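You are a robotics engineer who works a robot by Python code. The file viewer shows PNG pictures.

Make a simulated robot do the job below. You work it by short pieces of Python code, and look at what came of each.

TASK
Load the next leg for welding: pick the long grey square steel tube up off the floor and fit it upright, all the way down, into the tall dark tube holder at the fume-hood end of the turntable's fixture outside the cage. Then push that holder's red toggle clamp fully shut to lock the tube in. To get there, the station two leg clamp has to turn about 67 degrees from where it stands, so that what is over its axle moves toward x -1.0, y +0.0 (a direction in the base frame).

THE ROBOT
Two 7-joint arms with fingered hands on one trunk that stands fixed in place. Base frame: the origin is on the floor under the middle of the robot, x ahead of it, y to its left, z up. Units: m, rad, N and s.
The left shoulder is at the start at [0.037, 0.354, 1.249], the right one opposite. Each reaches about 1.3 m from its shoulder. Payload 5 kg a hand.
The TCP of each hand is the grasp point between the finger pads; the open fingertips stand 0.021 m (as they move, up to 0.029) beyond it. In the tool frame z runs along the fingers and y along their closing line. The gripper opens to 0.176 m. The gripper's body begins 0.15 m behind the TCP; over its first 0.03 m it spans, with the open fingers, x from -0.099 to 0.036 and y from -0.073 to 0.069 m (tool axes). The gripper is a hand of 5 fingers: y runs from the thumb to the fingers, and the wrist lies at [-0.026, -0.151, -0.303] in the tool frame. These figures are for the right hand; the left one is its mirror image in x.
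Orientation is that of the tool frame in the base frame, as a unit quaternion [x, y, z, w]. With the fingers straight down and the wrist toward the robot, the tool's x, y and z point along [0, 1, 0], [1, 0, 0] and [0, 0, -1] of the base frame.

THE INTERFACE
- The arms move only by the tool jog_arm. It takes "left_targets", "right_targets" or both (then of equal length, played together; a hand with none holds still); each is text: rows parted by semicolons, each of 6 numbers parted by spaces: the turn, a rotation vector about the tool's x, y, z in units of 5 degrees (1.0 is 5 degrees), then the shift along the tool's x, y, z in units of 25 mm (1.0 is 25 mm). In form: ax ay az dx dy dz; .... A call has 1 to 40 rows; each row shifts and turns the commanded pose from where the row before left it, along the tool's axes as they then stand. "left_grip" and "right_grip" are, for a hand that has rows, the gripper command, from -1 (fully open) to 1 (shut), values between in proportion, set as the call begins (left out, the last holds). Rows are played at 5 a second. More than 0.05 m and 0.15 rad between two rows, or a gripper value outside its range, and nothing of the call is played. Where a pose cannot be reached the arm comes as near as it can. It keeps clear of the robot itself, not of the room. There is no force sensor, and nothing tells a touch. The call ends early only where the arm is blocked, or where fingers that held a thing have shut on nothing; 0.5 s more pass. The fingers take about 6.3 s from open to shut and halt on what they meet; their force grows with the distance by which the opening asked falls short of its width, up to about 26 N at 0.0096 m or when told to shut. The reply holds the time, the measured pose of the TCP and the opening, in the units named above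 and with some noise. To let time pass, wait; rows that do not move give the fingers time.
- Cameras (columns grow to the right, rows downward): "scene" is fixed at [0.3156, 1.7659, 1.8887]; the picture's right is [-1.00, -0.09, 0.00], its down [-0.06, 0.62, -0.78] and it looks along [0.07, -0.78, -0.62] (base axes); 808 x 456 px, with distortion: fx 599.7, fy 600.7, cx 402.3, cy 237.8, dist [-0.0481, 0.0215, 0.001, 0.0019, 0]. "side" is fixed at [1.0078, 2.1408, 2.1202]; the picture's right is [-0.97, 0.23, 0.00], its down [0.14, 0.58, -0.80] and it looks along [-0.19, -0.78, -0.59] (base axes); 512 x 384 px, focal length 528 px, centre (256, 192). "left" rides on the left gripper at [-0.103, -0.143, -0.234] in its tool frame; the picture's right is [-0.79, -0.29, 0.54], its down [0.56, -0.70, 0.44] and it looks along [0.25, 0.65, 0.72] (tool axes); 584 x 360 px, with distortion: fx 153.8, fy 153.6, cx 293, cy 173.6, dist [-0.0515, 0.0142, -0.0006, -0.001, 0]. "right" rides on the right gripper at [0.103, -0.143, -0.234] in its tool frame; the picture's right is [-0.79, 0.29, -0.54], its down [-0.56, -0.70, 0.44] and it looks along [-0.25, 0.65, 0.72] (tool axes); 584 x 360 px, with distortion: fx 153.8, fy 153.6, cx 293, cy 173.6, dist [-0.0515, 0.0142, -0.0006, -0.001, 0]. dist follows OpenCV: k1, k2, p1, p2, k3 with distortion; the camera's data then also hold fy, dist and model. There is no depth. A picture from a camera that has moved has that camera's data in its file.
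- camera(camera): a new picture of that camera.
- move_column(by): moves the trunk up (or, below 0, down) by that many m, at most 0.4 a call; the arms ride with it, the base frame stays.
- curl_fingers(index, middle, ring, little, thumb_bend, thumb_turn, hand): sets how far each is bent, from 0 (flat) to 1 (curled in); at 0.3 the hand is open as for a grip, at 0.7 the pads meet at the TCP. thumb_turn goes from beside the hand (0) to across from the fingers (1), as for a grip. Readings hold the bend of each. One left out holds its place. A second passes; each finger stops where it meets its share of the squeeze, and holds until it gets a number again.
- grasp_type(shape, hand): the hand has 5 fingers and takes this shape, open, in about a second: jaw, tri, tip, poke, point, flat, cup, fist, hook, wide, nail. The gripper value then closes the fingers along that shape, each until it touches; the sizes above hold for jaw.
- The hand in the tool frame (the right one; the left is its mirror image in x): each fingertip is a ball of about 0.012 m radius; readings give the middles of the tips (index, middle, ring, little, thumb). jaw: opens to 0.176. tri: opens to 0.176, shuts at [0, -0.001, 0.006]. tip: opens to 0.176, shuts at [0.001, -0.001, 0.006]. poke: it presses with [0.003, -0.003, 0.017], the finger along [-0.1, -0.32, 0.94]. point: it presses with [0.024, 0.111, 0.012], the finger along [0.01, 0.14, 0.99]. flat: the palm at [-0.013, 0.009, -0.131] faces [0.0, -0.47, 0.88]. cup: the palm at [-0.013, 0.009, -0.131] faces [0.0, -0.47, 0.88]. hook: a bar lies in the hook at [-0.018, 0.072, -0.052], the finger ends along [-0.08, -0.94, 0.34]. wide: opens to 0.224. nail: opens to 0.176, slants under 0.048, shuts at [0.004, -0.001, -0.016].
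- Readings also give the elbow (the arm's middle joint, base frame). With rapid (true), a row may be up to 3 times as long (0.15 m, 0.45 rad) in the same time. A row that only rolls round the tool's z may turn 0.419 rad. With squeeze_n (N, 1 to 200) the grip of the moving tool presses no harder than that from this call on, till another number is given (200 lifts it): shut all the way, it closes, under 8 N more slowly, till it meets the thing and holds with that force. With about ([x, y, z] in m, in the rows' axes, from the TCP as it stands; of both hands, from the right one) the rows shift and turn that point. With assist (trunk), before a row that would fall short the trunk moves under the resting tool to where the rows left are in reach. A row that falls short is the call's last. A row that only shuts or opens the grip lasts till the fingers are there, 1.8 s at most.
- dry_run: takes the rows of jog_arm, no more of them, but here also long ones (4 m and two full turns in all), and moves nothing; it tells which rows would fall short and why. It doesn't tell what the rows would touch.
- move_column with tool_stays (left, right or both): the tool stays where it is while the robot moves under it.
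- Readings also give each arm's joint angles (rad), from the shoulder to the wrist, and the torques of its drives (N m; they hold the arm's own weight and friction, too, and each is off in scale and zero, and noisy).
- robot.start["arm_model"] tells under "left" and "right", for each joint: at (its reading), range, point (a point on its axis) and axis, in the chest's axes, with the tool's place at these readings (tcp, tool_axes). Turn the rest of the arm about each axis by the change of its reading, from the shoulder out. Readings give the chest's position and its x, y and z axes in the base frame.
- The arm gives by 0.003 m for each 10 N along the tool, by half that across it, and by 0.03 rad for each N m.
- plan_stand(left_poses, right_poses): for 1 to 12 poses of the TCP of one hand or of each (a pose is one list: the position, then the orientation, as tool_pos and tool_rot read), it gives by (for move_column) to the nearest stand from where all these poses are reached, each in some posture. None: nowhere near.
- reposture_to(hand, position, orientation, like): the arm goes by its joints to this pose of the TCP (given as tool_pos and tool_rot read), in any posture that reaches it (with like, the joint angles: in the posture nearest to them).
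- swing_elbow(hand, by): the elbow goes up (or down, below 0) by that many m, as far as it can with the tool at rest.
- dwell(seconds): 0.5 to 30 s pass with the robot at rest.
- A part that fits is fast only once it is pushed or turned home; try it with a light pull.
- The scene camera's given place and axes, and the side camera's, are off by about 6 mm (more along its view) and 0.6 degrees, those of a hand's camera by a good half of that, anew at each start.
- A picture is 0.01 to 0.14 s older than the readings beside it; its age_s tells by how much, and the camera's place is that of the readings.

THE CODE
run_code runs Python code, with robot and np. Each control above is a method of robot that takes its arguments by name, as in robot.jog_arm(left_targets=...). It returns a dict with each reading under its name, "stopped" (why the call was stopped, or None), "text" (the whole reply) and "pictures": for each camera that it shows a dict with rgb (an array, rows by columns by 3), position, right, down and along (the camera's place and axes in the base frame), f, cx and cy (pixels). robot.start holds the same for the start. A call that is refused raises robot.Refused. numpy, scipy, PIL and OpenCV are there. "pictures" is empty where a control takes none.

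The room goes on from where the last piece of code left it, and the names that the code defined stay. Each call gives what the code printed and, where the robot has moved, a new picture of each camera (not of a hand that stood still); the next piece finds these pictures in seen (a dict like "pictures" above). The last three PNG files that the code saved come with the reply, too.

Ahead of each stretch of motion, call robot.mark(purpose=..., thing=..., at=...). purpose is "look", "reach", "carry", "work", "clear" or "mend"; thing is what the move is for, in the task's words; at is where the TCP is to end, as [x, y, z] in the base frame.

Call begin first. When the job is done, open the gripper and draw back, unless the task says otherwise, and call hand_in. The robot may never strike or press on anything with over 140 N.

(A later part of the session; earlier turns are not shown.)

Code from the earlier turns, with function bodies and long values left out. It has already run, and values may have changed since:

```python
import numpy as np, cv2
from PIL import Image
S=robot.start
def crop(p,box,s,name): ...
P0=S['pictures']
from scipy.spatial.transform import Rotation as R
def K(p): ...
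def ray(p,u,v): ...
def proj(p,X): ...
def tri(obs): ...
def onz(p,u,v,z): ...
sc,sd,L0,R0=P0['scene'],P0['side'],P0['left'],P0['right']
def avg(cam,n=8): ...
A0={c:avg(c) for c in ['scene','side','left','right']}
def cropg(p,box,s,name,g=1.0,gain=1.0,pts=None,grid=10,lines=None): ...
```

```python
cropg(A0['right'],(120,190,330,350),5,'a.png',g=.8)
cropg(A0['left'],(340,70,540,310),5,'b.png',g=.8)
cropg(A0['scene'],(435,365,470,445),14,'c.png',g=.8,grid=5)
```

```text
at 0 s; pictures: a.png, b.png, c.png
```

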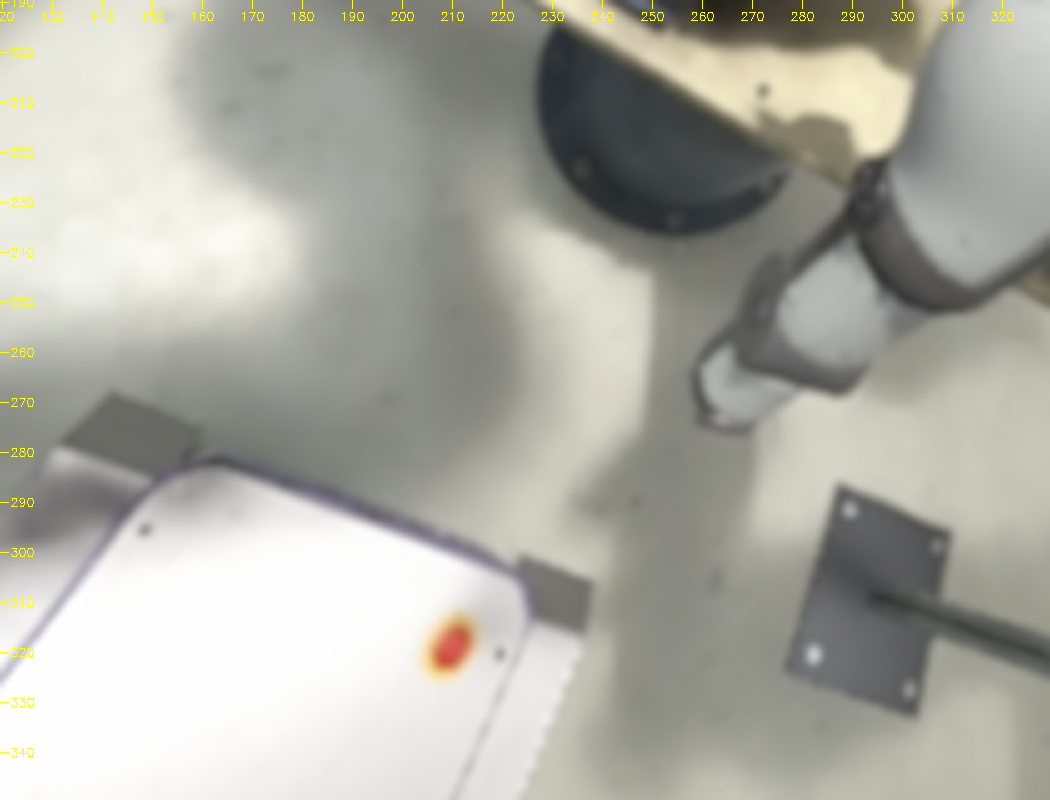

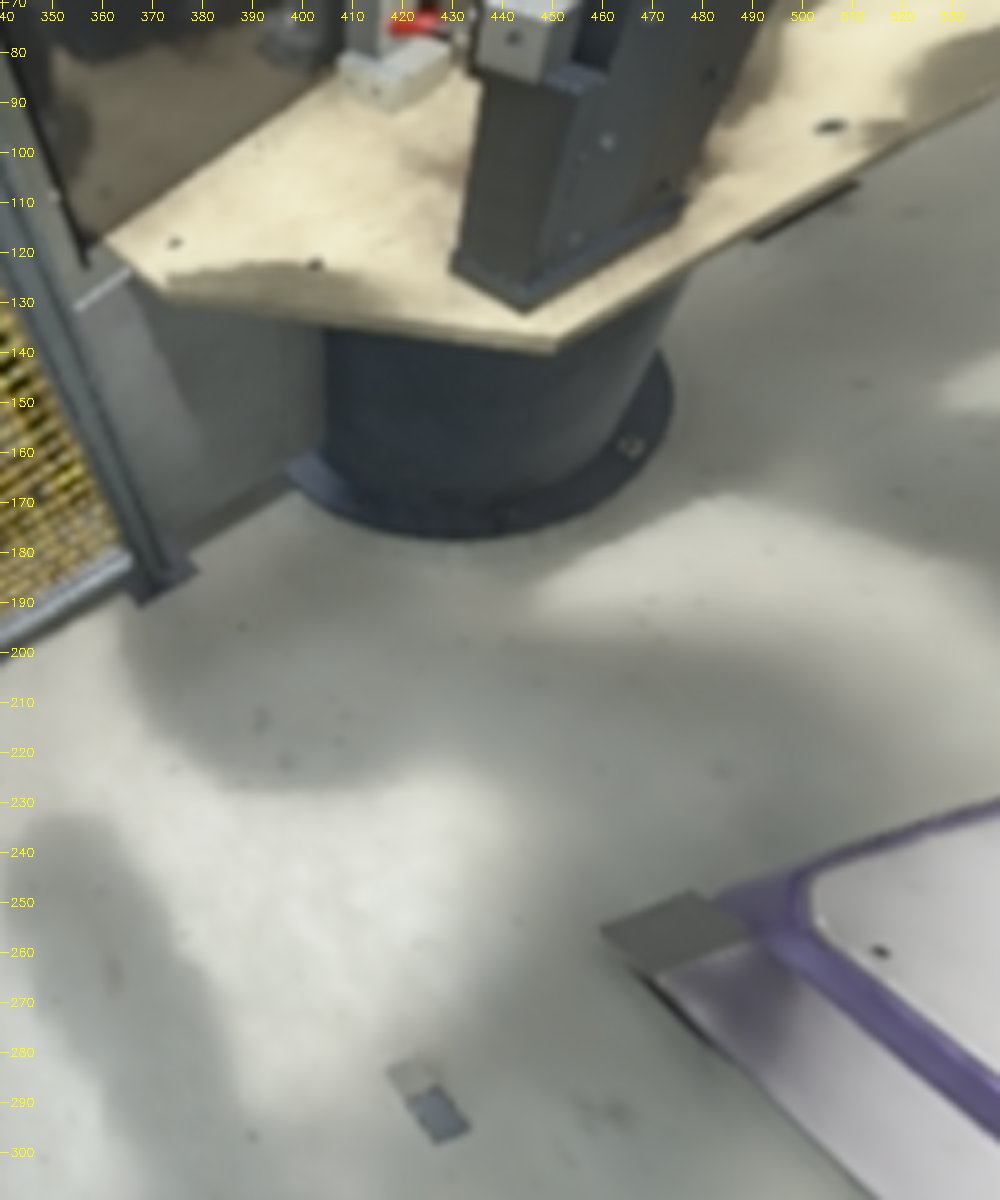

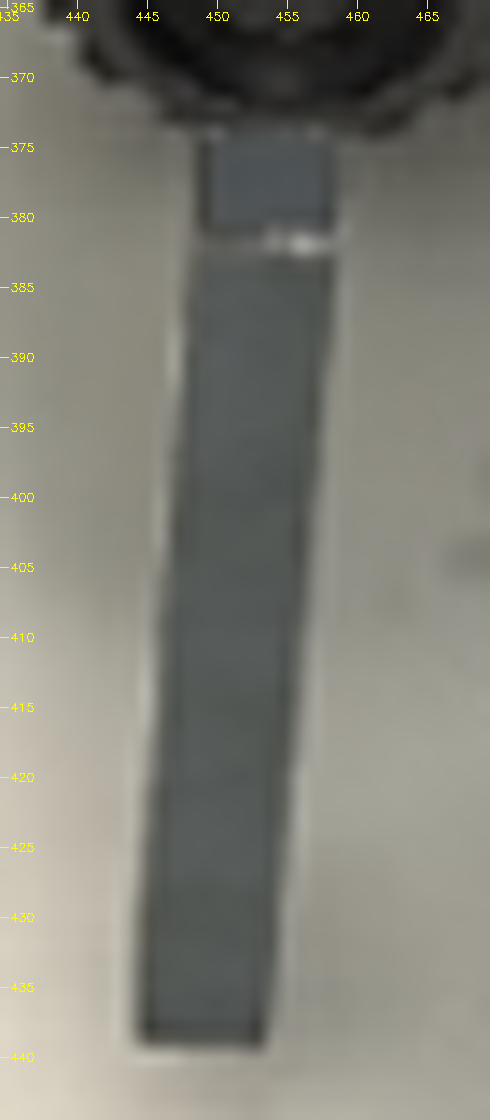

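```python
from scipy.optimize import least_squares
def blob(p,u,v,r=3,sign=-1):
    g=(p['rgbf'] if 'rgbf' in p else p['rgb'].astype(float)).mean(2)
    for it in range(3):
        x0,y0=int(round(u)),int(round(v))
        w=g[y0-r:y0+r+1,x0-r:x0+r+1]
        bg=np.median(np.r_[w[0],w[-1],w[:,0],w[:,-1]])
        m=sign*(w-bg); m=np.clip(m-0.3*m.max(),0,None)
        yy,xx=np.mgrid[y0-r:y0+r+1,x0-r:x0+r+1]
        u,v=(m*xx).sum()/m.sum(),(m*yy).sum()/m.sum()
    return (round(u,2),round(v,2))
PIC={'sc':('scene',A0['scene']),'sd':('side',A0['side']),'L0':('left',A0['left']),'R0':('right',A0['right'])}
def B(k,u,v,r=3,sign=-1): return blob(PIC[k][1],u,v,r,sign)
OBS={
'hA':{'sc':B('sc',258,212.4),'R0':B('R0',238.3,128.3),'L0':B('L0',374.5,118.2)},
'hB':{'sc':B('sc',295.3,204.5),'sd':B('sd',193.2,182.3,2),'R0':B('R0',235.5,150,2),'L0':B('L0',402.6,122.3,2)},
'hC':{'sc':B('sc',348.7,167),'R0':B('R0',272.1,207.5),'L0':B('L0',505.5,94.8,4)},
'p1':{'sc':(408.3,202.7),'R0':(309.7,295.8)},
'p2':{'sc':(452.3,205.5),'sd':(250.2,170.5),'R0':(303.2,333.2)},
'b3':{'sc':B('sc',444.8,227.6,3,1),'sd':(252.7,187),'R0':B('R0',282.3,320.5,3,1)},
'b4':{'sc':B('sc',409.8,225.7,3,1),'sd':(226.6,190.7),'R0':B('R0',289.5,291.5,3,1)},
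's1':{'sc':B('sc',457.7,252.4,2),'sd':B('sd',284,198.9,2),'R0':B('R0',219.5,320.3,2)},
's2':{'L0':B('L0',515.6,259.9),'R0':B('R0',148.6,295.4)},
'fl':{'sd':(202.6,259.9),'L0':(465.6,158.6),'R0':(235.9,222.8)},
'fender':{'sc':(410+228/9-.5,340+163/9-.5),'sd':(294.6,274.5),'L0':(459.3,255.4),'R0':(142,267.8)},
'c1':{'sc':(340.2,198),'sd':(221.8,171.8),'L0':(444.3,132),'R0':(227.7,181.2)},
'c2':{'sc':(321.1,196.9),'sd':(208,173.2),'L0':(429.4,123.6)},
'ttop':{'sc':(453.6,377.8),'sd':(326.3,278.4),'L0':(427,292.6),'R0':(24.5,266)},
'tb1':{'sc':(444.2,439.2),'sd':(319.1,326.4)},
'tb2':{'sc':(453.5,439.5),'sd':(325.3,325.2)},
'tb3':{'sd':(317.2,321.7),'R0':(88.3,261),'L0':(423.3,281.2)},
'bolt1':{'L0':(469.4,72.3),'R0':(256,153.6)},
'bolt2':{'L0':(461,97.7),'R0':(246,168.1)},
'bolt3':{'L0':(496,54.3),'R0':(272.9,166.4)},
'thumbL':{'sc':(398.6,193.2),'sd':(311.8,152)},
}
def toolT(r,h): return np.array(r[h+'_tool_pos']),R.from_quat(r[h+'_tool_rot']).as_matrix()
pL,RL=toolT(S,'left')
KNOWN={'thumbL':(pL+RL@np.array(S['left_fingertips'][4]),np.array([.002]*3)),
 'tb1':(np.zeros(3),np.array([9,9,.001])),'tb2':(np.zeros(3),np.array([9,9,.001])),'tb3':(np.zeros(3),np.array([9,9,.001]))}
CAMS=['scene','side','left','right']
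def corr(p,c):
    M=np.stack([p['right'],p['down'],p['along']],1)
    U,_,Vt=np.linalg.svd(M);M=U@Vt
    M2=M@R.from_rotvec(c[:3]).as_matrix()
    q=dict(p);q['position']=np.array(p['position'])+M@c[3:6];q['right'],q['down'],q['along']=M2.T
    return q
def bundle(verbose=True):
    names=list(OBS)
    X0=[KNOWN[n][0] if len(OBS[n])<2 else tri([(PIC[k][1],*uv) for k,uv in OBS[n].items()])[0] for n in names]
    sig=np.r_[[.007]*3,[.005,.005,.009],[.007]*3,[.005,.005,.009],[.004]*3,[.003,.003,.004],[.004]*3,[.003,.003,.004]]
    def f(x,show=False):
        cs={c:x[6*i:6*i+6] for i,c in enumerate(CAMS)}
        ps={k:corr(p,cs[c]) for k,(c,p) in PIC.items()}
        res=[x[:24]/sig]
        for i,n in enumerate(names):
            X=x[24+3*i:27+3*i]
            e={k:proj(ps[k],X)[0]-uv for k,uv in OBS[n].items()}
            res+= [v/.4 for v in e.values()]
            if n in KNOWN: res.append((X-KNOWN[n][0])/KNOWN[n][1])
            if show: print(n,X.round(4),{k:tuple(v.round(1)) for k,v in e.items()})
        return np.concatenate(res)
    s=least_squares(f,np.r_[np.zeros(24),np.ravel(X0)],loss='soft_l1',f_scale=2,x_scale=.01)
    if verbose: f(s.x,True)
    C={c:s.x[6*i:6*i+6] for i,c in enumerate(CAMS)}
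    for c in C: print(c,np.degrees(C[c][:3]).round(2),(C[c][3:]*1000).round(1))
    return C,{n:s.x[24+3*i:27+3*i] for i,n in enumerate(names)}
np.set_printoptions(suppress=True,legacy='1.25') if int(np.__version__[0])>=2 else np.set_printoptions(suppress=True)
C,PT=bundle()
def cp(k): return corr(PIC[k][1],C[PIC[k][0]])
```

```text
hA [0.9406 0.2697 0.7527] {'sc': (-0.3, -0.1), 'R0': (-0.4, 0.0), 'L0': (0.4, 0.0)}
hB [0.8265 0.2213 0.754 ] {'sc': (0.3, 0.6), 'sd': (0.3, -0.6), 'R0': (1.8, -0.2), 'L0': (-0.5, 0.2)}
hC [ 0.6945 -0.029   0.7495] {'sc': (-0.1, 0.7), 'R0': (-0.1, -0.7), 'L0': (0.4, -0.2)}
p1 [ 0.5539 -0.8733  0.0131] {'sc': (0.2, 0.0), 'R0': (0.1, -0.2)}
p2 [ 0.3164 -0.8843  0.0047] {'sc': (0.1, -0.2), 'sd': (-0.0, 0.2), 'R0': (-0.0, -0.1)}
b3 [ 0.3467 -0.6722  0.0141] {'sc': (0.2, -0.2), 'sd': (0.2, 0.3), 'R0': (0.2, -0.3)}
b4 [ 0.5303 -0.6868  0.0044] {'sc': (-0.3, -0.5), 'sd': (-0.6, 0.3), 'R0': (-1.4, 3.4)}
s1 [ 0.285  -0.1571  0.2973] {'sc': (0.2, 0.7), 'sd': (0.1, -1.8), 'R0': (0.1, -0.3)}
s2 [0.2937 0.1877 0.327 ] {'L0': (-0.2, -0.9), 'R0': (-0.2, 1.9)}
fl [ 0.7905 -0.0449  0.0294] {'sd': (-0.1, -0.6), 'L0': (-21.7, 12.8), 'R0': (1.5, 1.0)}
fender [0.3486 0.2818 0.1253] {'sc': (-0.1, 0.3), 'sd': (0.2, -0.2), 'L0': (0.3, -0.0), 'R0': (-0.0, -0.3)}
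c1 [0.6903 0.166  0.7542] {'sc': (-0.3, -0.1), 'sd': (-0.2, 0.1), 'L0': (0.4, 0.4), 'R0': (-0.1, -0.2)}
c2 [0.7533 0.1671 0.7556] {'sc': (0.1, -0.2), 'sd': (0.1, 0.4), 'L0': (-0.0, -0.1)}
ttop [0.2799 0.5282 0.3252] {'sc': (-0.1, 0.2), 'sd': (-0.1, -0.1), 'L0': (0.5, -0.0), 'R0': (-0.1, -0.3)}
tb1 [0.2955 0.5439 0.    ] {'sc': (-0.0, -0.3), 'sd': (0.1, 0.5)}
tb2 [0.2624 0.5425 0.    ] {'sc': (-0.0, -0.1), 'sd': (0.1, 0.2)}
tb3 [0.2946 0.5103 0.0001] {'sd': (0.0, -0.0), 'R0': (0.2, 0.2), 'L0': (-0.4, 0.2)}
bolt1 [0.6941 0.1388 0.9633] {'L0': (-0.2, -0.3), 'R0': (-0.3, 0.3)}
bolt2 [0.6935 0.1386 0.883 ] {'L0': (0.0, 0.0), 'R0': (0.0, -0.0)}
bolt3 [0.6947 0.0817 0.9612] {'L0': (0.1, 0.1), 'R0': (0.1, -0.1)}
thumbL [0.4421 0.647  1.1175] {'sc': (0.1, -0.3), 'sd': (-0.2, 0.3)}
scene [-0.06 -0.44 -0.28] [-5.2  2.6 -4. ]
side [-0.18  0.16  0.23] [0.3 0.8 0.8]
left [ 0.03 -0.45  0.09] [ 6.3 -1.5 -5.4]
right [-0.16  0.07 -0.09] [ 1.  -2.7 -1. ]
at 0 s; pictures: none, as the robot has not moved
```

```python
del OBS['fl']; 
OBS['b4']['R0']=(289.5,291.5); OBS['hB']['R0']=(235.5,150);OBS['s2']={'L0':(515.6,259.9),'R0':(148.6,295.4)}
OBS['s1']={'sc':(457.7,252.4),'sd':(284,198.9),'R0':(219.5,320.3)}
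OBS['hB']['sc']=(295.3,204.5);OBS['hB']['sd']=(193.2,182.3)
C,PT=bundle()
def box(c,w,z0,z1,yaw=0):
    if np.isscalar(w): w=(w,w)
    Rz=R.from_euler('z',yaw).as_matrix()
    q=[np.array([c[0],c[1],0])+Rz@np.array([a*w[0]/2,b*w[1]/2,0]) for a,b in [(1,1),(-1,1),(-1,-1),(1,-1),(1,1)]]
    lo=[p+[0,0,z0] for p in q];hi=[p+[0,0,z1] for p in q]
    return [np.array(lo),np.array(hi)]+[np.array([lo[i],hi[i]]) for i in range(4)]
def ov(k,bx,s,name,ls,g=.7,grid=10):
    p=cp(k);cropg(p,bx,s,name,g=g,lines=[proj(p,l) for l in ls],grid=grid)
def T(**kw): return tri([(cp(k),*uv) for k,uv in kw.items()])
print('grey bolt',T(sd=(211.2,133.3),L0=(442.3,77.2)))
print('grey top +y -x',T(sd=(214.6,131),L0=(448.7,74),R0=(252.5,140.3)))
print('grey top +y +x',T(sd=(205.2,131.6),L0=(436.3,70.3)))
print('grey bot +y -x',T(sd=(214.9,138),L0=(447.3,86.3),R0=(247.8,149.5)))
print('pad top -y -x',T(sd=(213.6,126.7),L0=(457.2,66.8)))
print('pad top -y +x',T(sd=(204.2,127.4),L0=(442.7,63.3)))
print('dark top -y -x',T(L0=(513.3,33.7),R0=(283.3,164.8)))
print('dark top +y +x',T(sd=(202.5,122),L0=(458.2,49.3)))
print('wall top +y -x',T(sd=(217.5,125),L0=(467.3,65.3),R0=(256,145.5)))
print('wall top +y +x',T(sd=(213,125.1),L0=(458,64.3)))
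print('step +y -x',T(sd=(218.7,137),L0=(455,88.3),R0=(245.3,154.5)))
print('white top',T(sc=(333.6,104),sd=(215.9,105),L0=(495.3,11.5),R0=(278.5,127.6)))
print('plate hole',T(sd=(198.7,119.7),L0=(456.5,41.3),sc=(313.3,121)))
print('red tip',T(sc=(287.8,151.2),sd=(181.5,144.6),L0=(417.3,75)))
print('red root',T(sc=(298.4,149.2),sd=(189.2,141.7),L0=(428.3,73.5)))
tb=box((.279,.527),.032,0,.325,0.02)
ov('sc',(435,365,470,445),12,'a.png',tb);ov('L0',(405,270,445,310),20,'b.png',tb);ov('R0',(0,240,100,290),10,'c.png',tb)
```

```text
hA [0.9399 0.27   0.7536] {'sc': (-0.2, -0.2), 'R0': (-0.2, 0.1), 'L0': (0.2, 0.2)}
hB [0.8285 0.2168 0.7528] {'sc': (0.2, 0.3), 'sd': (0.1, -0.1), 'R0': (0.1, -0.1), 'L0': (-0.1, -0.4)}
hC [ 0.6934 -0.0291  0.7515] {'sc': (0.2, 0.3), 'R0': (0.1, -0.3), 'L0': (0.1, -0.1)}
p1 [ 0.5557 -0.8721  0.0132] {'sc': (-0.0, -0.0), 'R0': (-0.0, 0.0)}
p2 [ 0.3182 -0.8849  0.0027] {'sc': (-0.1, -0.1), 'sd': (-0.2, 0.0), 'R0': (-0.2, 0.2)}
b3 [ 0.3482 -0.6727  0.0125] {'sc': (0.0, -0.1), 'sd': (0.1, 0.1), 'R0': (0.0, -0.0)}
b4 [ 0.528  -0.6689  0.0147] {'sc': (-0.0, -0.1), 'sd': (0.2, 0.2), 'R0': (0.1, -0.1)}
s1 [ 0.2834 -0.1627  0.2789] {'sc': (0.0, -0.1), 'sd': (0.1, 0.1), 'R0': (0.0, -0.1)}
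s2 [0.2833 0.169  0.2709] {'L0': (-0.0, -0.0), 'R0': (-0.0, 0.1)}
fender [0.3478 0.2802 0.1239] {'sc': (0.1, 0.3), 'sd': (0.1, -0.4), 'L0': (-0.1, -0.2), 'R0': (0.1, 0.0)}
c1 [0.6902 0.1659 0.7542] {'sc': (-0.3, -0.0), 'sd': (-0.1, -0.3), 'L0': (0.1, 0.5), 'R0': (0.1, -0.0)}
c2 [0.7537 0.1653 0.7541] {'sc': (0.1, -0.1), 'sd': (-0.0, 0.1), 'L0': (-0.0, -0.0)}
ttop [0.2796 0.5276 0.325 ] {'sc': (-0.1, 0.3), 'sd': (-0.2, -0.1), 'L0': (0.5, -0.0), 'R0': (-0.1, -0.2)}
tb1 [0.2949 0.5437 0.    ] {'sc': (0.0, -0.2), 'sd': (0.1, 0.4)}
tb2 [0.2619 0.5422 0.    ] {'sc': (0.0, -0.1), 'sd': (0.0, 0.1)}
tb3 [ 0.2939  0.5094 -0.0001] {'sd': (-0.1, -0.2), 'R0': (0.1, 0.4), 'L0': (-0.7, 0.2)}
bolt1 [0.6936 0.1395 0.9644] {'L0': (-0.2, -0.3), 'R0': (-0.2, 0.2)}
bolt2 [0.6926 0.1393 0.8847] {'L0': (0.0, 0.0), 'R0': (0.0, -0.0)}
bolt3 [0.6937 0.0828 0.963 ] {'L0': (0.1, 0.2), 'R0': (0.1, -0.2)}
thumbL [0.4421 0.6462 1.1176] {'sc': (-0.1, -0.2), 'sd': (0.0, 0.1)}
scene [-0.11 -0.48 -0.32] [-3.7  0.5 -3.6]
side [-0.24  0.16  0.11] [ 0.  -1.1  3.4]
left [ 0.16 -0.05  0.09] [ 2.  -0.2 -3.1]
right [-0.04  0.02 -0.19] [ 0.8 -2.6 -0.5]
grey bolt (array([0.7295, 0.1727, 0.965 ]), [array([-0., -0.]), array([-0. ,  0.1])])
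grey top +y -x (array([0.7161, 0.1686, 0.9742]), [array([-0.6, -0.4]), array([0.5, 0.5]), array([-0.8, -0. ])])
grey top +y +x (array([0.7544, 0.168 , 0.9744]), [array([-0.1, -0.1]), array([-0.1,  0.2])])
grey bot +y -x (array([0.7146, 0.1658, 0.9356]), [array([-0.3, -0.1]), array([0.6, 0.2]), array([-0.2, -0.3])])
pad top -y -x (array([0.7143, 0.1527, 0.9838]), [array([0. , 0.1]), array([ 0.1, -0.1])])
pad top -y +x (array([0.7547, 0.1513, 0.984 ]), [array([0.1, 0.3]), array([ 0.2, -0.6])])
dark top -y -x (array([0.6943, 0.0653, 0.9912]), [array([-0., -0.]), array([-0.,  0.])])
dark top +y +x (array([0.756 , 0.1127, 0.9906]), [array([0. , 0.1]), array([ 0.1, -0.2])])
wall top +y -x (array([0.6959, 0.1502, 0.9889]), [array([ 0.2, -0.1]), array([-0.7,  0.2]), array([0.2, 0.2])])
wall top +y +x (array([0.7158, 0.1504, 0.9895]), [array([0.1, 0.3]), array([ 0.2, -0.7])])
step +y -x (array([0.6961, 0.1623, 0.9347]), [array([-0. ,  0.2]), array([ 0.7, -0.1]), array([ 0. , -0.4])])
white top (array([0.6958, 0.1317, 1.0764]), [array([-0.2, -0. ]), array([ 0.1, -0.2]), array([-0.8,  0.7]), array([0. , 0.3])])
plate hole (array([0.7711, 0.1057, 1.0016]), [array([-0. , -0.2]), array([-0. ,  0.4]), array([-0.2,  0.1])])
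red tip (array([0.8577, 0.1319, 0.902 ]), [array([0.1, 0.3]), array([ 0., -0.]), array([-0. , -0.3])])
red root (array([0.8234, 0.1242, 0.9086]), [array([ 0.3, -0.2]), array([-0.3, -0.2]), array([-0.3,  0.7])])
at 0 s; pictures: a.png, b.png, c.png
```

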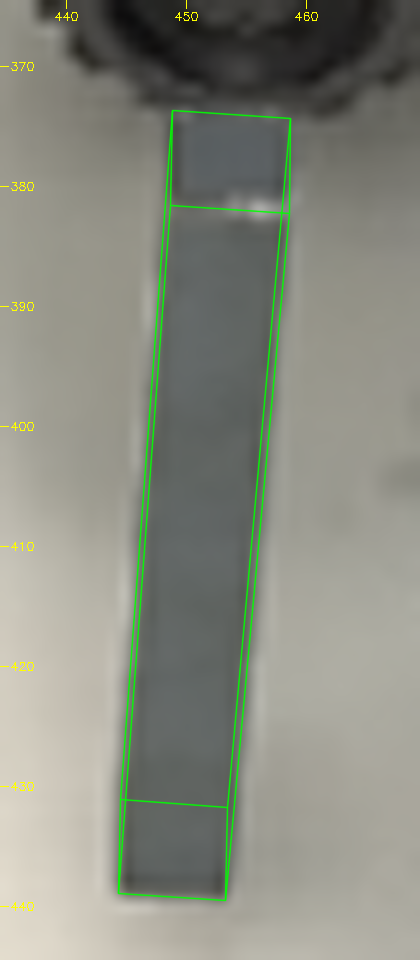

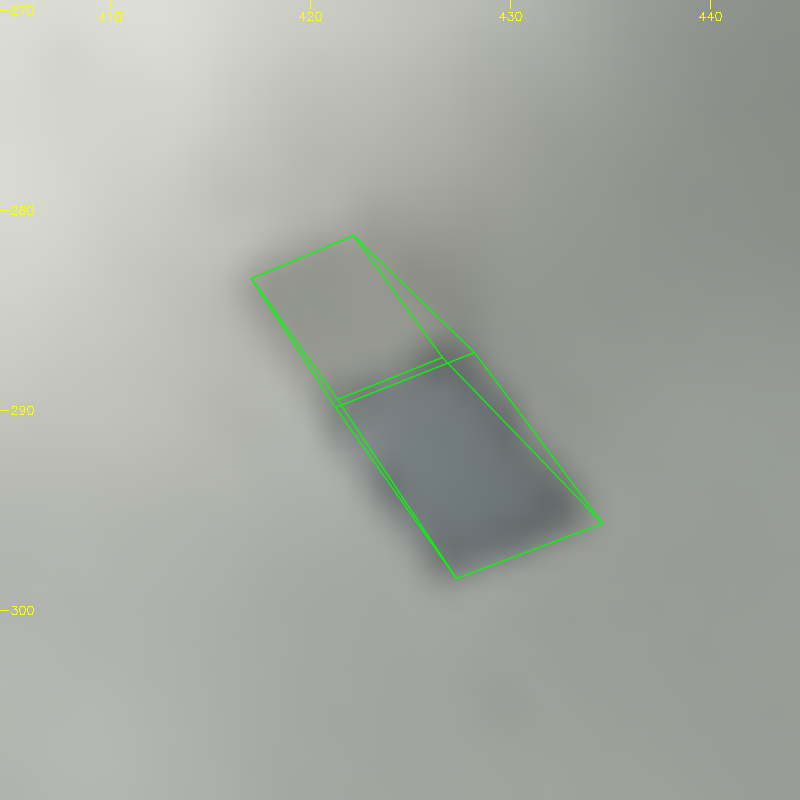

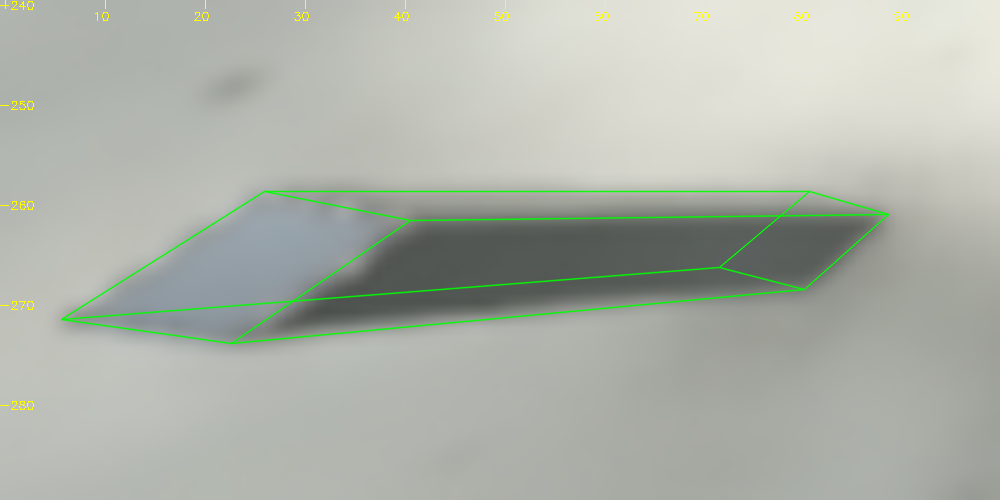

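```python
cropg(A0['scene'],(160,0,480,240),3.5,'a.png',g=.8,grid=20)
cropg(A0['side'],(110,0,370,210),4,'b.png',g=.8,grid=20)
cropg(A0['left'],(200,0,584,200),3,'c.png',g=.8,grid=20)
```

```text
at 0 s; pictures: a.png, b.png, c.png
```

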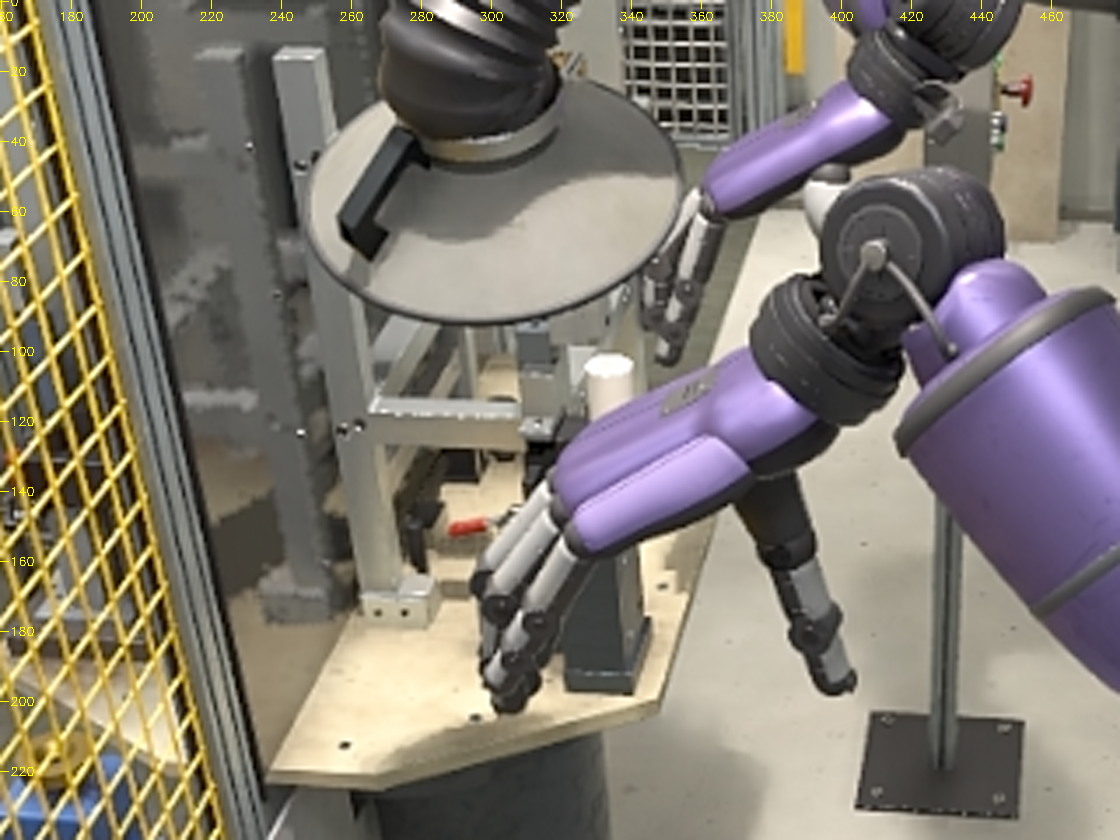

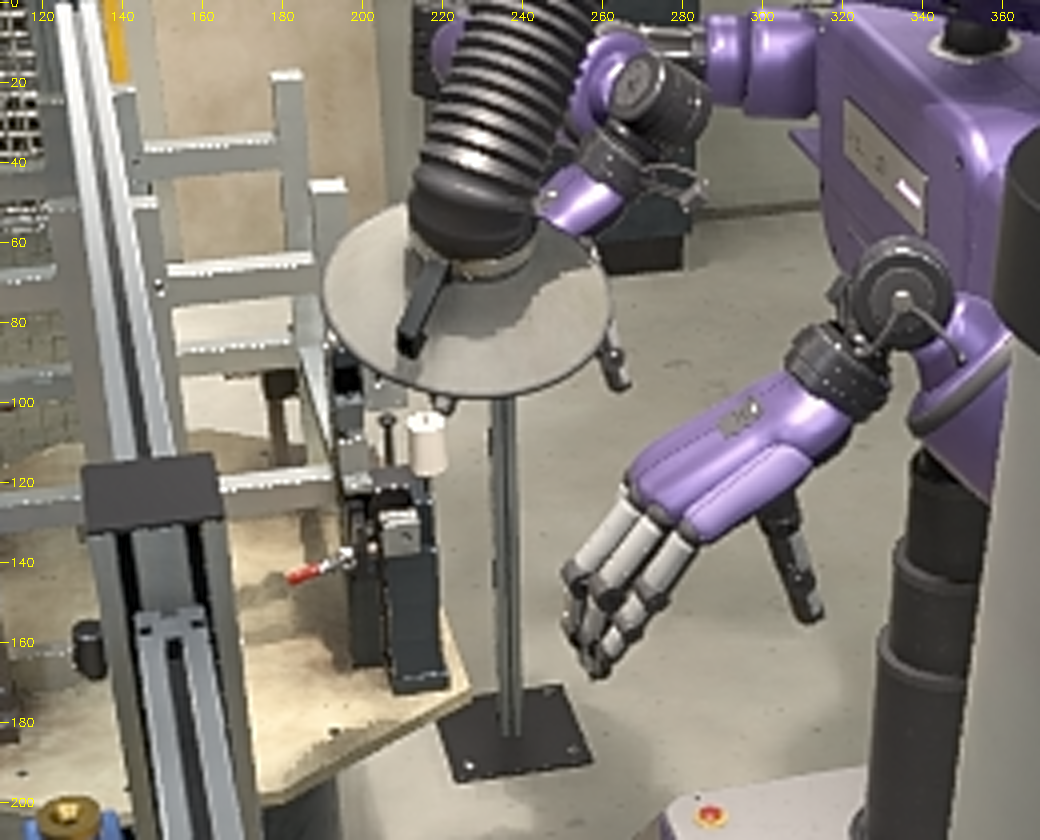

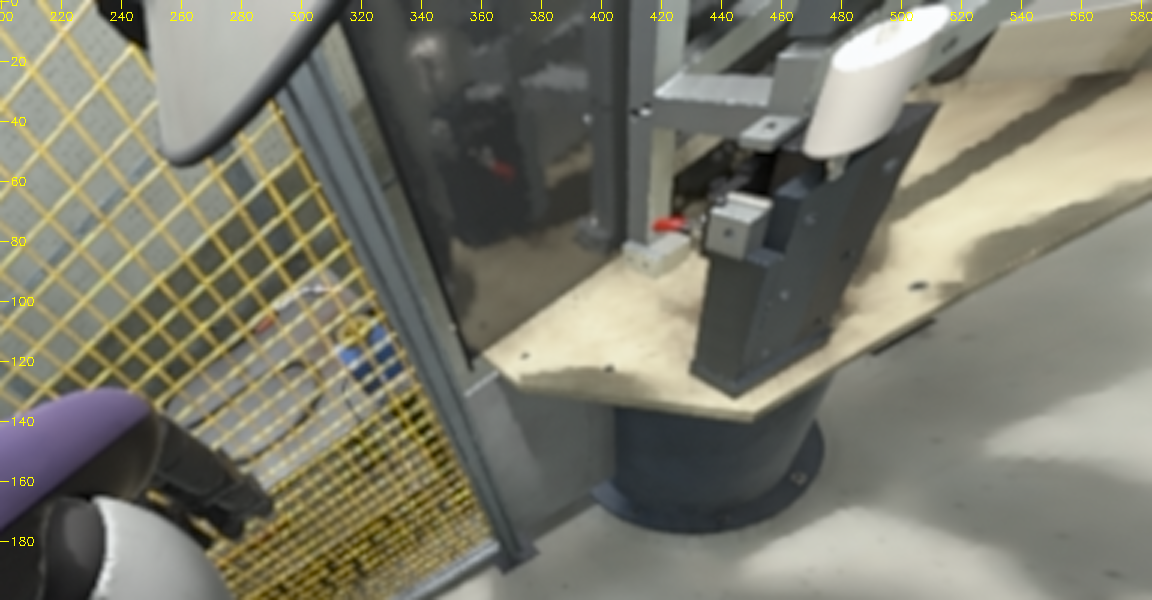

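```python
rim={'sc':[(246.3,60),(355,54),(297,92.5),(265,85),(335,82.5),(335,26),(262,33)],'sd':[(189.8,72),(262.5,74),(232,98.8),(202,90.5),(253,91.5),(205,52.3)],'L0':[(260,55),(285,38),(316,2),(252,30)]}
def circ(x,n=360):
    Rm=R.from_rotvec([x[4],x[5],0]).as_matrix();a=np.linspace(0,2*np.pi,n)
    return x[:3]+(Rm@np.stack([np.cos(a),np.sin(a),0*a])*x[3]).T
def f(x):
    out=[]
    for k,l in rim.items():
        uv=proj(cp(k),circ(x,3000))
        out+=[np.linalg.norm(uv-q,axis=1).min() for q in l]
    return out
c0=T(sc=(301,57),sd=(226.3,74))[0];print(c0)
s=least_squares(f,np.r_[c0,.12,0,0],x_scale=.01,diff_step=1e-3);HOOD=s.x;print(s.x,np.round(s.fun,1))
print('post top',T(sc=(244.5,15),sd=(145,49.8),R0=(390,32)))
print('frame bolt',T(sc=(245.5,47),sd=(149,71.3)))
print('bar top +y +x',T(sc=(265,117),L0=(417.5,31)))
print('foot',T(sc=(281.5,179),L0=(417.8,92)))
print('grey2 top +y+x',T(sd=(194,110),L0=(458.6,18.5),sc=(308.7,107)))
print('blue top',T(sd=(197,99),sc=(312,93.3)))
print('table far corner',onz(cp('sc'),235.5,220,.754),onz(cp('sc'),268,221,.754),onz(cp('sc'),348,199.5,.754))
print('post foot',onz(cp('sc'),277,376,0),onz(cp('sc'),270,401,0),onz(cp('sc'),235,455,0))
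print('greyblock top -x+y',T(sc=(327,99),R0=(309.3,113.5)))
print('fender',onz(cp('sc'),618,372,.125),onz(cp('R0'),238,306,.125))
for uv in [(290,310),(283,255),(175,358)]: print('box',onz(cp('L0'),*uv,0.0),onz(cp('L0'),*uv,0.4))
print(onz(cp('sd'),412,374,0.4),onz(cp('sd'),412,374,0.7))
print(T(sd=(411,374),L0=(290,310)))
```

```text
[0.6989 0.4221 1.3414]
[ 0.69869851  0.41966097  1.34578459  0.12895312 -0.30869981 -0.07697816] [0.2 0.4 0.4 0.5 0.4 0.9 0.5 0.4 0.5 0.3 0.3 1.  0.3 0.1 0.1 0.  0.5]
post top (array([0.9604, 0.0519, 1.3123]), [array([ 0.3, -0. ]), array([-0.2,  0.3]), array([ 0.4, -0.4])])
frame bolt (array([0.9562, 0.0962, 1.2361]), [array([ 0.1, -1.3]), array([0.1, 0.9])])
bar top +y +x (array([0.9417, 0.0639, 0.9865]), [array([0., 0.]), array([ 0., -0.])])
foot (array([0.9128, 0.0765, 0.758 ]), [array([-0.2, -0.2]), array([0. , 0.2])])
grey2 top +y+x (array([0.7858, 0.0971, 1.0453]), [array([ 0.3, -0. ]), array([ 0.8, -0.2]), array([-0.8, -0. ])])
blue top (array([0.77  , 0.0895, 1.0901]), [array([0. , 0.4]), array([ 0. , -0.5])])
table far corner [0.9987 0.3178 0.754 ] [0.8939 0.3128 0.754 ] [0.6621 0.1717 0.754 ]
post foot [ 0.9626  0.331  -0.    ] [0.9584 0.4492 0.    ] [1.0202 0.6841 0.    ]
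greyblock top -x+y (array([0.7287, 0.1048, 1.1044]), [array([-3.2, -7.9]), array([-9.8,  6.4])])
fender [-0.3306  0.2824  0.125 ] [ 0.3456 -0.2762  0.125 ]
box [0.4127 1.4956 0.    ] [0.4091 1.2137 0.4   ]
box [0.8324 1.4367 0.    ] [0.7051 1.1722 0.4   ]
box [0.3946 3.1148 0.    ] [0.3964 2.3554 0.4   ]
[0.165  1.1345 0.4   ] [0.3119 1.3096 0.7   ]
(array([0.3222, 1.1813, 0.5158]), [array([-28.3,   0.9]), array([-3.1, 25.1])])
at 0 s; pictures: none, as the robot has not moved
```

```python
AM=S['arm_model']
def fk(h,q,st=None):
    st=st or S
    m=AM[h];Rm=np.eye(3);t=np.zeros(3);pts=[]
    for i in range(7):
        p=np.array(m['point'][i]);a=np.array(m['axis'][i]);a/=np.linalg.norm(a)
        pts.append(Rm@p+t)
        Ri=R.from_rotvec(a*(q[i]-m['at'][i])).as_matrix()
        t=Rm@(p-Ri@p)+t;Rm=Rm@Ri
    Cm=np.array(st['chest axes']).T;c=np.array(st['chest position'])
    return c+Cm@(Rm@np.array(m['tcp'])+t),Cm@Rm@np.array(m['tool_axes']).T,np.array([c+Cm@p for p in pts])
print(fk('left',S['left_joint angles']))
def Rg(th,yaw=0):
    th=np.radians(th);z=np.array([np.cos(th),0,-np.sin(th)]);y=np.array([0,-1.,0])
    return R.from_euler('z',yaw,degrees=True).as_matrix()@np.stack([np.cross(y,z),y,z],1)
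def ik(h,p,Rm,q0,st=None,w=1e-3):
    lo,hi=np.array(AM[h]['range']).T
    def f(q):
        a,b,_=fk(h,q,st);return np.r_[a-p,.3*R.from_matrix(b@Rm.T).as_rotvec(),w*(q-q0)]
    s=least_squares(f,np.clip(q0,lo+1e-3,hi-1e-3),bounds=(lo,hi));return s.x,np.linalg.norm(s.fun[:6])
def rows(poses,p0,R0_):
    out=[]
    for p,Rm in poses:
        rv=R.from_matrix(R0_.T@Rm).as_rotvec();d=R0_.T@(p-p0)
        out.append(' '.join('%.4f'%v for v in np.r_[np.degrees(rv)/5,d/.025]));p0,R0_=p,Rm
    return '; '.join(out)
for th,yaw in [(15,0),(20,0),(20,90)]:
    print(th,yaw,'turn',np.degrees(R.from_matrix(RL.T@Rg(th,yaw)).magnitude()))
    g=np.array([.279,.527,.29])
    r=robot.dry_run(left_targets=rows([(g+[0,0,.12],Rg(th,yaw)),(g,Rg(th,yaw)),(np.array([.45,.45,.8]),Rg(th,yaw/2)),(np.array([.62,.14,1.39]),Rg(th)),(np.array([.735,.132,1.39]),Rg(th)),(np.array([.735,.132,1.06]),Rg(th))],pL,RL))
    print(r['text'])
```

```text
(array([0.52733092, 0.6450934 , 1.12810426]), array([[-0.00269351,  0.99991374,  0.0117295 ],
       [ 1.00000224,  0.00269093,  0.00088895],
       [ 0.00080182,  0.01173582, -1.00001187]]), array([[0.03586004, 0.26789907, 1.24827108],
       [0.03589431, 0.35359907, 1.24825394],
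       [0.03772539, 0.49651085, 1.203491  ],
       [0.07069027, 0.83651951, 1.12112191],
       [0.17940669, 0.80520519, 1.22262003],
       [0.37302273, 0.67067937, 1.42896814],
       [0.40659587, 0.67074559, 1.385489  ]]))
15 0 turn 111.86195513459896
left hand would fall short: row 1, 2, 3, 4, 5, 6 (row 1: joint 4 at its end (1 is at the shoulder); short by 0.599 m and 1.518 rad; another posture of the arm reaches the last pose; with assist the robot looks for a place from which the rows are in reach)
left fingertips at the last pose, as now bent (base frame): [[0.737, 0.033, 1.047], [0.746, 0.033, 1.076], [0.746, 0.032, 1.106], [0.722, 0.035, 1.14], [0.737, 0.234, 1.059]]
20 0 turn 109.32272990684994
left hand would fall short: row 1, 2, 3, 4, 5, 6 (row 1: joint 4 at its end (1 is at the shoulder); short by 0.577 m and 1.431 rad; another posture of the arm reaches the last pose; with assist the robot looks for a place from which the rows are in reach)
left fingertips at the last pose, as now bent (base frame): [[0.736, 0.033, 1.047], [0.747, 0.033, 1.075], [0.75, 0.032, 1.105], [0.729, 0.035, 1.141], [0.737, 0.234, 1.058]]
20 90 turn 69.91916424348749
left hand would fall short: row 1, 2, 3, 4, 5, 6 (row 1: joint 4 at its end (1 is at the shoulder); short by 0.606 m and 0.96 rad; another posture of the arm reaches the last pose; with assist the robot looks for a place from which the rows are in reach)
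left fingertips at the last pose, as now bent (base frame): [[0.736, 0.033, 1.047], [0.747, 0.033, 1.075], [0.75, 0.032, 1.105], [0.729, 0.035, 1.141], [0.737, 0.234, 1.058]]
at 0 s; pictures: scene, side
```

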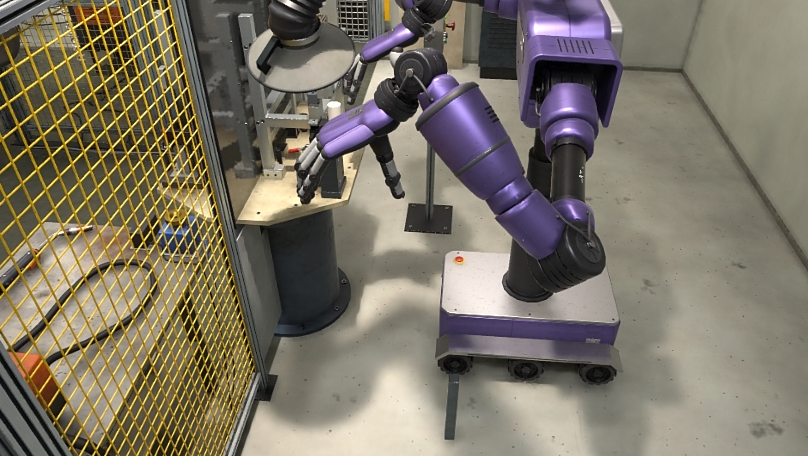

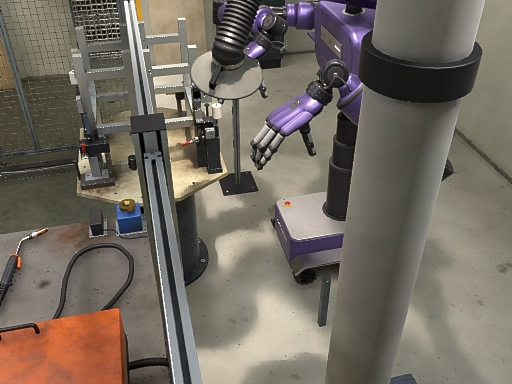

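```python
from scipy.interpolate import CubicSpline, PchipInterpolator
from scipy.spatial.transform import RotationSpline, Slerp
ST={'chest position':np.array(S['chest position'])+[0.0185,0,-0.0005],'chest axes':(R.from_euler('y',0.012).as_matrix()@np.array(S['chest axes']).T).T}
print(fk('left',S['left_joint angles'],ST)[0],fk('right',S['right_joint angles'],ST)[0])
WL=np.array([.026,-.151,-.303])
def bez(P,s):
    P=[np.array(p,float) for p in P]
    while len(P)>1: P=[a*(1-s)+b*s for a,b in zip(P[:-1],P[1:])]
    return P[0]
def sm(s): s=np.clip(s,0,1);return s*s*(3-2*s)
def sl(Ra,Rb,s): return Ra@R.from_rotvec(s*R.from_matrix(Ra.T@Rb).as_rotvec()).as_matrix()
def timed(fn,v=.04,w=.11,ramp=(3,4)):
    # sample path fn(s) with eased speed
    ss=np.linspace(0,1,400);ps=[fn(s) for s in ss]
    d=np.r_[0,np.cumsum([max(np.linalg.norm(b[0]-a[0])/v,R.from_matrix(a[1].T@b[1]).magnitude()/w,1e-9) for a,b in zip(ps[:-1],ps[1:])])]
    n=1
    while True:
        i=np.arange(n);vel=np.minimum(1,np.minimum((i+1)/(ramp[0]+1),(n-i)/(ramp[1]+1)))
        if vel.sum()>=d[-1]: break
        n+=1
    return [fn(np.interp(c,d,ss)) for c in np.cumsum(vel)/vel.sum()*d[-1]]
def track(h,poses,q,every=3):
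    q=np.array(q)
    for i,(p,Rm) in enumerate(poses):
        q,e=ik(h,p,Rm,q,ST)
        if i%every==0 or i==len(poses)-1:
            P=fk(h,q,ST)[2];print(i,p.round(3),q.round(2),'e%.3f'%e,'elb',P[3].round(2),'wr',P[5].round(2))
    return q
G=np.array([.279,.527,.29])
for yaw in [0,90]:
    Rgr=Rg(20,yaw);pre=G+[0,0,.07]-.04*Rgr[:,2]
    w0=pL+RL@WL;w1=pre+Rgr@WL
    def f1(s):
        Rm=sl(RL,Rgr,sm(s));return bez([w0,[.40,.70,1.05],w1+[.12,.03,.3],w1],s)-Rm@WL,Rm
    ps=timed(f1);print('yaw',yaw,len(ps))
    q=track('left',ps+[(G,Rgr)],S['left_joint angles'])
    print(robot.dry_run(left_targets=rows(ps+[(G,Rgr)],pL,RL))['text'])
    Rh=Rg(20);H=np.array([.70,.132,1.39])
    def f2(s):
        return bez([G,G+[0,0,.25],[.66,.40,.75],[.62,.14,1.30],H],s),sl(Rgr,Rh,sm(s*1.3))
    ps2=timed(f2);q=track('left',ps2+[(np.array([.735,.132,z]),Rh) for z in np.linspace(1.39,1.06,10)],q)
```

```text
[0.54434466 0.6450934  1.12168833] [0.56020002 0.02930961 1.05135742]
yaw 0 28
0 [0.544 0.646 1.112] [ 0.09  1.25  0.64  2.22  1.35 -1.72  0.44] e0.000 elb [0.09 0.83 1.11] wr [0.39 0.67 1.41]
3 [0.544 0.655 1.024] [-0.04  1.07  0.67  2.27  1.19 -1.67  0.31] e0.000 elb [0.06 0.8  1.03] wr [0.39 0.68 1.32]
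6 [0.538 0.668 0.907] [-0.25  0.82  0.71  2.32  1.01 -1.45 -0.03] e0.000 elb [-0.02  0.74  0.93] wr [0.36 0.69 1.19]
9 [0.522 0.672 0.806] [-0.46  0.6   0.71  2.3   0.99 -1.1  -0.54] e0.000 elb [-0.13  0.66  0.89] wr [0.3  0.69 1.06]
12 [0.494 0.659 0.734] [-0.64  0.49  0.66  2.24  1.2  -0.77 -1.14] e0.000 elb [-0.21  0.61  0.91] wr [0.24 0.7  0.96]
15 [0.451 0.632 0.669] [-0.71  0.33  0.63  2.12  1.61 -0.73 -1.97] e0.000 elb [-0.26  0.54  0.9 ] wr [0.18 0.7  0.86]
18 [0.388 0.593 0.594] [-0.7   0.16  0.64  1.94  1.86 -0.98 -2.69] e0.000 elb [-0.27  0.46  0.88] wr [0.11 0.69 0.75]
21 [0.318 0.556 0.507] [-0.42 -0.16  0.99  1.75  1.57 -1.58 -3.  ] e0.023 elb [-0.16  0.31  0.8 ] wr [0.05 0.69 0.67]
24 [0.261 0.533 0.416] [-0.55 -0.06  0.8   1.69  1.57 -1.43 -3.  ] e0.093 elb [-0.22  0.35  0.83] wr [0.04 0.68 0.64]
27 [0.241 0.527 0.374] [-0.58 -0.02  0.71  1.65  1.57 -1.34 -3.  ] e0.114 elb [-0.23  0.37  0.84] wr [0.04 0.67 0.62]
28 [0.279 0.527 0.29 ] [-0.54  0.1   0.52  1.51  1.57 -1.11 -3.  ] e0.134 elb [-0.21  0.42  0.83] wr [0.09 0.65 0.56]
every row is in reach
left fingertips at the last pose, as now bent (base frame): [[0.28, 0.427, 0.276], [0.291, 0.427, 0.304], [0.295, 0.426, 0.334], [0.274, 0.429, 0.37], [0.282, 0.628, 0.287]]
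0 [0.279 0.527 0.3  ] [-0.54  0.09  0.53  1.52  1.57 -1.13 -3.  ] e0.130 elb [-0.21  0.42  0.83] wr [0.09 0.66 0.57]
3 [0.298 0.52  0.387] [-0.54  0.    0.67  1.65  1.57 -1.29 -3.  ] e0.097 elb [-0.21  0.38  0.83] wr [0.08 0.66 0.62]
6 [0.348 0.496 0.493] [-0.51 -0.1   0.76  1.82  1.57 -1.41 -3.  ] e0.049 elb [-0.2   0.33  0.82] wr [0.1  0.65 0.67]
9 [0.405 0.463 0.593] [-0.49 -0.17  0.76  1.98  1.57 -1.42 -3.  ] e0.002 elb [-0.19  0.29  0.81] wr [0.13 0.61 0.72]
12 [0.46  0.425 0.692] [-0.45 -0.19  0.7   2.21  1.47 -1.39 -2.76] e0.000 elb [-0.17  0.28  0.81] wr [0.18 0.58 0.82]
15 [0.51  0.382 0.792] [-0.36 -0.19  0.62  2.41  1.32 -1.4  -2.48] e0.000 elb [-0.13  0.28  0.79] wr [0.23 0.53 0.92]
18 [0.553 0.336 0.894] [-0.26 -0.01  0.47  2.51  1.22 -1.32 -2.16] e0.018 elb [-0.08  0.37  0.77] wr [0.29 0.5  1.01]
21 [0.589 0.29  0.998] [-0.14  0.75  0.14  2.51  1.18 -0.8  -1.54] e0.053 elb [0.01 0.7  0.89] wr [0.36 0.49 1.1 ]
24 [0.62  0.242 1.104] [ 0.53  1.06 -0.3   2.51  1.07 -0.85 -0.94] e0.058 elb [0.2  0.78 1.03] wr [0.41 0.43 1.25]
27 [0.645 0.196 1.211] [ 1.11  0.92 -0.6   2.51  1.   -1.16 -0.62] e0.030 elb [0.34 0.74 1.11] wr [0.4  0.36 1.36]
30 [0.67  0.152 1.32 ] [ 1.38  0.74 -0.67  2.45  0.98 -1.35 -0.51] e0.000 elb [0.43 0.67 1.18] wr [0.4  0.3  1.45]
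33 [0.695 0.133 1.384] [ 1.51  0.65 -0.68  2.31  1.03 -1.39 -0.54] e0.000 elb [0.46 0.64 1.22] wr [0.42 0.28 1.51]
36 [0.735 0.132 1.353] [ 1.44  0.66 -0.71  2.27  0.97 -1.32 -0.6 ] e0.000 elb [0.46 0.64 1.19] wr [0.46 0.28 1.48]
39 [0.735 0.132 1.243] [ 1.23  0.72 -0.76  2.37  0.8  -1.21 -0.58] e0.000 elb [0.42 0.67 1.11] wr [0.46 0.28 1.37]
42 [0.735 0.132 1.133] [ 1.02  0.77 -0.83  2.41  0.59 -1.07 -0.58] e0.000 elb [0.37 0.68 1.05] wr [0.46 0.28 1.26]
44 [0.735 0.132 1.06 ] [ 0.87  0.79 -0.87  2.41  0.44 -0.97 -0.59] e0.000 elb [0.34 0.69 1.01] wr [0.46 0.28 1.19]
yaw 90 25
0 [0.544 0.646 1.112] [ 0.09  1.25  0.64  2.22  1.35 -1.72  0.44] e0.000 elb [0.09 0.83 1.11] wr [0.39 0.67 1.41]
3 [0.542 0.651 1.024] [-0.03  1.09  0.65  2.28  1.18 -1.68  0.36] e0.000 elb [0.06 0.81 1.04] wr [0.39 0.67 1.33]
6 [0.53  0.651 0.908] [-0.21  0.95  0.58  2.36  0.91 -1.57  0.29] e0.000 elb [0.01 0.77 0.98] wr [0.38 0.64 1.21]
9 [0.506 0.643 0.794] [-0.36  0.84  0.38  2.43  0.5  -1.44  0.28] e0.000 elb [-0.05  0.74  0.94] wr [0.36 0.58 1.09]
12 [0.466 0.622 0.686] [-0.43  0.72  0.03  2.41 -0.11 -1.38  0.32] e0.000 elb [-0.1   0.68  0.9 ] wr [0.32 0.48 0.95]
15 [0.409 0.58  0.593] [-0.45  0.55 -0.32  2.24 -0.76 -1.38  0.38] e0.000 elb [-0.13  0.6   0.86] wr [0.26 0.36 0.81]
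18 [0.348 0.529 0.507] [-0.44  0.4  -0.54  1.94 -1.19 -1.43  0.53] e0.000 elb [-0.15  0.53  0.83] wr [0.2  0.27 0.66]
21 [0.297 0.496 0.416] [-0.39  0.3  -0.64  1.61 -1.37 -1.47  0.72] e0.000 elb [-0.14  0.48  0.8 ] wr [0.15 0.22 0.55]
24 [0.279 0.489 0.374] [-0.37  0.26 -0.66  1.47 -1.4  -1.47  0.82] e0.000 elb [-0.13  0.46  0.79] wr [0.13 0.21 0.5 ]
25 [0.279 0.527 0.29 ] [-0.27  0.23 -0.65  1.18 -1.4  -1.41  1.01] e0.000 elb [-0.09  0.45  0.78] wr [0.13 0.25 0.42]
left hand would fall short: row 26 (row 26: the arm would meet the robot's body; short by 0.02 m and 0.0 rad; no clear posture reaches the last pose from here; it does with the tool turned by [0.0, -0.087, -0.244] rad about the base axes; with assist the robot looks for a place from which the rows are in reach)
left fingertips at the last pose, as now bent (base frame): [[0.378, 0.529, 0.277], [0.378, 0.541, 0.305], [0.379, 0.544, 0.334], [0.376, 0.523, 0.371], [0.177, 0.531, 0.288]]
0 [0.279 0.527 0.3  ] [-0.29  0.24 -0.65  1.22 -1.39 -1.41  0.99] e0.000 elb [-0.09  0.45  0.78] wr [0.13 0.25 0.43]
3 [0.298 0.52  0.387] [-0.39  0.34 -0.65  1.53 -1.38 -1.42  0.8 ] e0.000 elb [-0.13  0.5   0.81] wr [0.13 0.26 0.52]
6 [0.348 0.496 0.493] [-0.45  0.49 -0.68  1.85 -1.37 -1.35  0.59] e0.000 elb [-0.15  0.57  0.84] wr [0.13 0.27 0.62]
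9 [0.405 0.463 0.593] [-0.46  0.65 -0.71  2.12 -1.3  -1.23  0.41] e0.000 elb [-0.13  0.64  0.88] wr [0.14 0.3  0.72]
12 [0.46  0.425 0.692] [-0.42  0.83 -0.7   2.35 -1.15 -1.1   0.24] e0.000 elb [-0.09  0.7   0.92] wr [0.16 0.33 0.82]
15 [0.51  0.382 0.792] [-0.36  0.97 -0.63  2.51 -0.92 -0.94  0.07] e0.009 elb [-0.05  0.75  0.96] wr [0.2  0.36 0.91]
18 [0.553 0.336 0.894] [-0.51  0.34  0.02  2.51  0.52 -0.49 -1.56] e0.060 elb [-0.18  0.52  0.84] wr [0.26 0.41 0.95]
21 [0.589 0.29  0.998] [-0.13  0.73  0.05  2.51  0.92 -0.73 -1.36] e0.082 elb [0.01 0.69 0.88] wr [0.36 0.47 1.08]
24 [0.62  0.242 1.104] [ 0.58  1.04 -0.34  2.51  1.02 -0.9  -0.88] e0.065 elb [0.21 0.78 1.04] wr [0.42 0.42 1.25]
27 [0.645 0.196 1.211] [ 1.12  0.92 -0.61  2.51  1.   -1.16 -0.61] e0.030 elb [0.34 0.74 1.11] wr [0.4  0.36 1.36]
30 [0.67  0.152 1.32 ] [ 1.39  0.75 -0.68  2.45  0.98 -1.34 -0.51] e0.000 elb [0.43 0.68 1.18] wr [0.4  0.3  1.45]
33 [0.695 0.133 1.384] [ 1.52  0.66 -0.69  2.31  1.03 -1.39 -0.54] e0.000 elb [0.46 0.64 1.22] wr [0.42 0.28 1.51]
36 [0.735 0.132 1.353] [ 1.44  0.67 -0.72  2.27  0.98 -1.31 -0.6 ] e0.000 elb [0.46 0.64 1.19] wr [0.46 0.28 1.48]
39 [0.735 0.132 1.243] [ 1.24  0.73 -0.77  2.37  0.8  -1.2  -0.58] e0.000 elb [0.42 0.67 1.12] wr [0.46 0.28 1.37]
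42 [0.735 0.132 1.133] [ 1.02  0.78 -0.84  2.41  0.59 -1.07 -0.58] e0.000 elb [0.37 0.68 1.05] wr [0.46 0.28 1.26]
44 [0.735 0.132 1.06 ] [ 0.88  0.79 -0.88  2.41  0.44 -0.97 -0.58] e0.000 elb [0.34 0.69 1.01] wr [0.46 0.28 1.19]
at 0 s; pictures: scene, side
```

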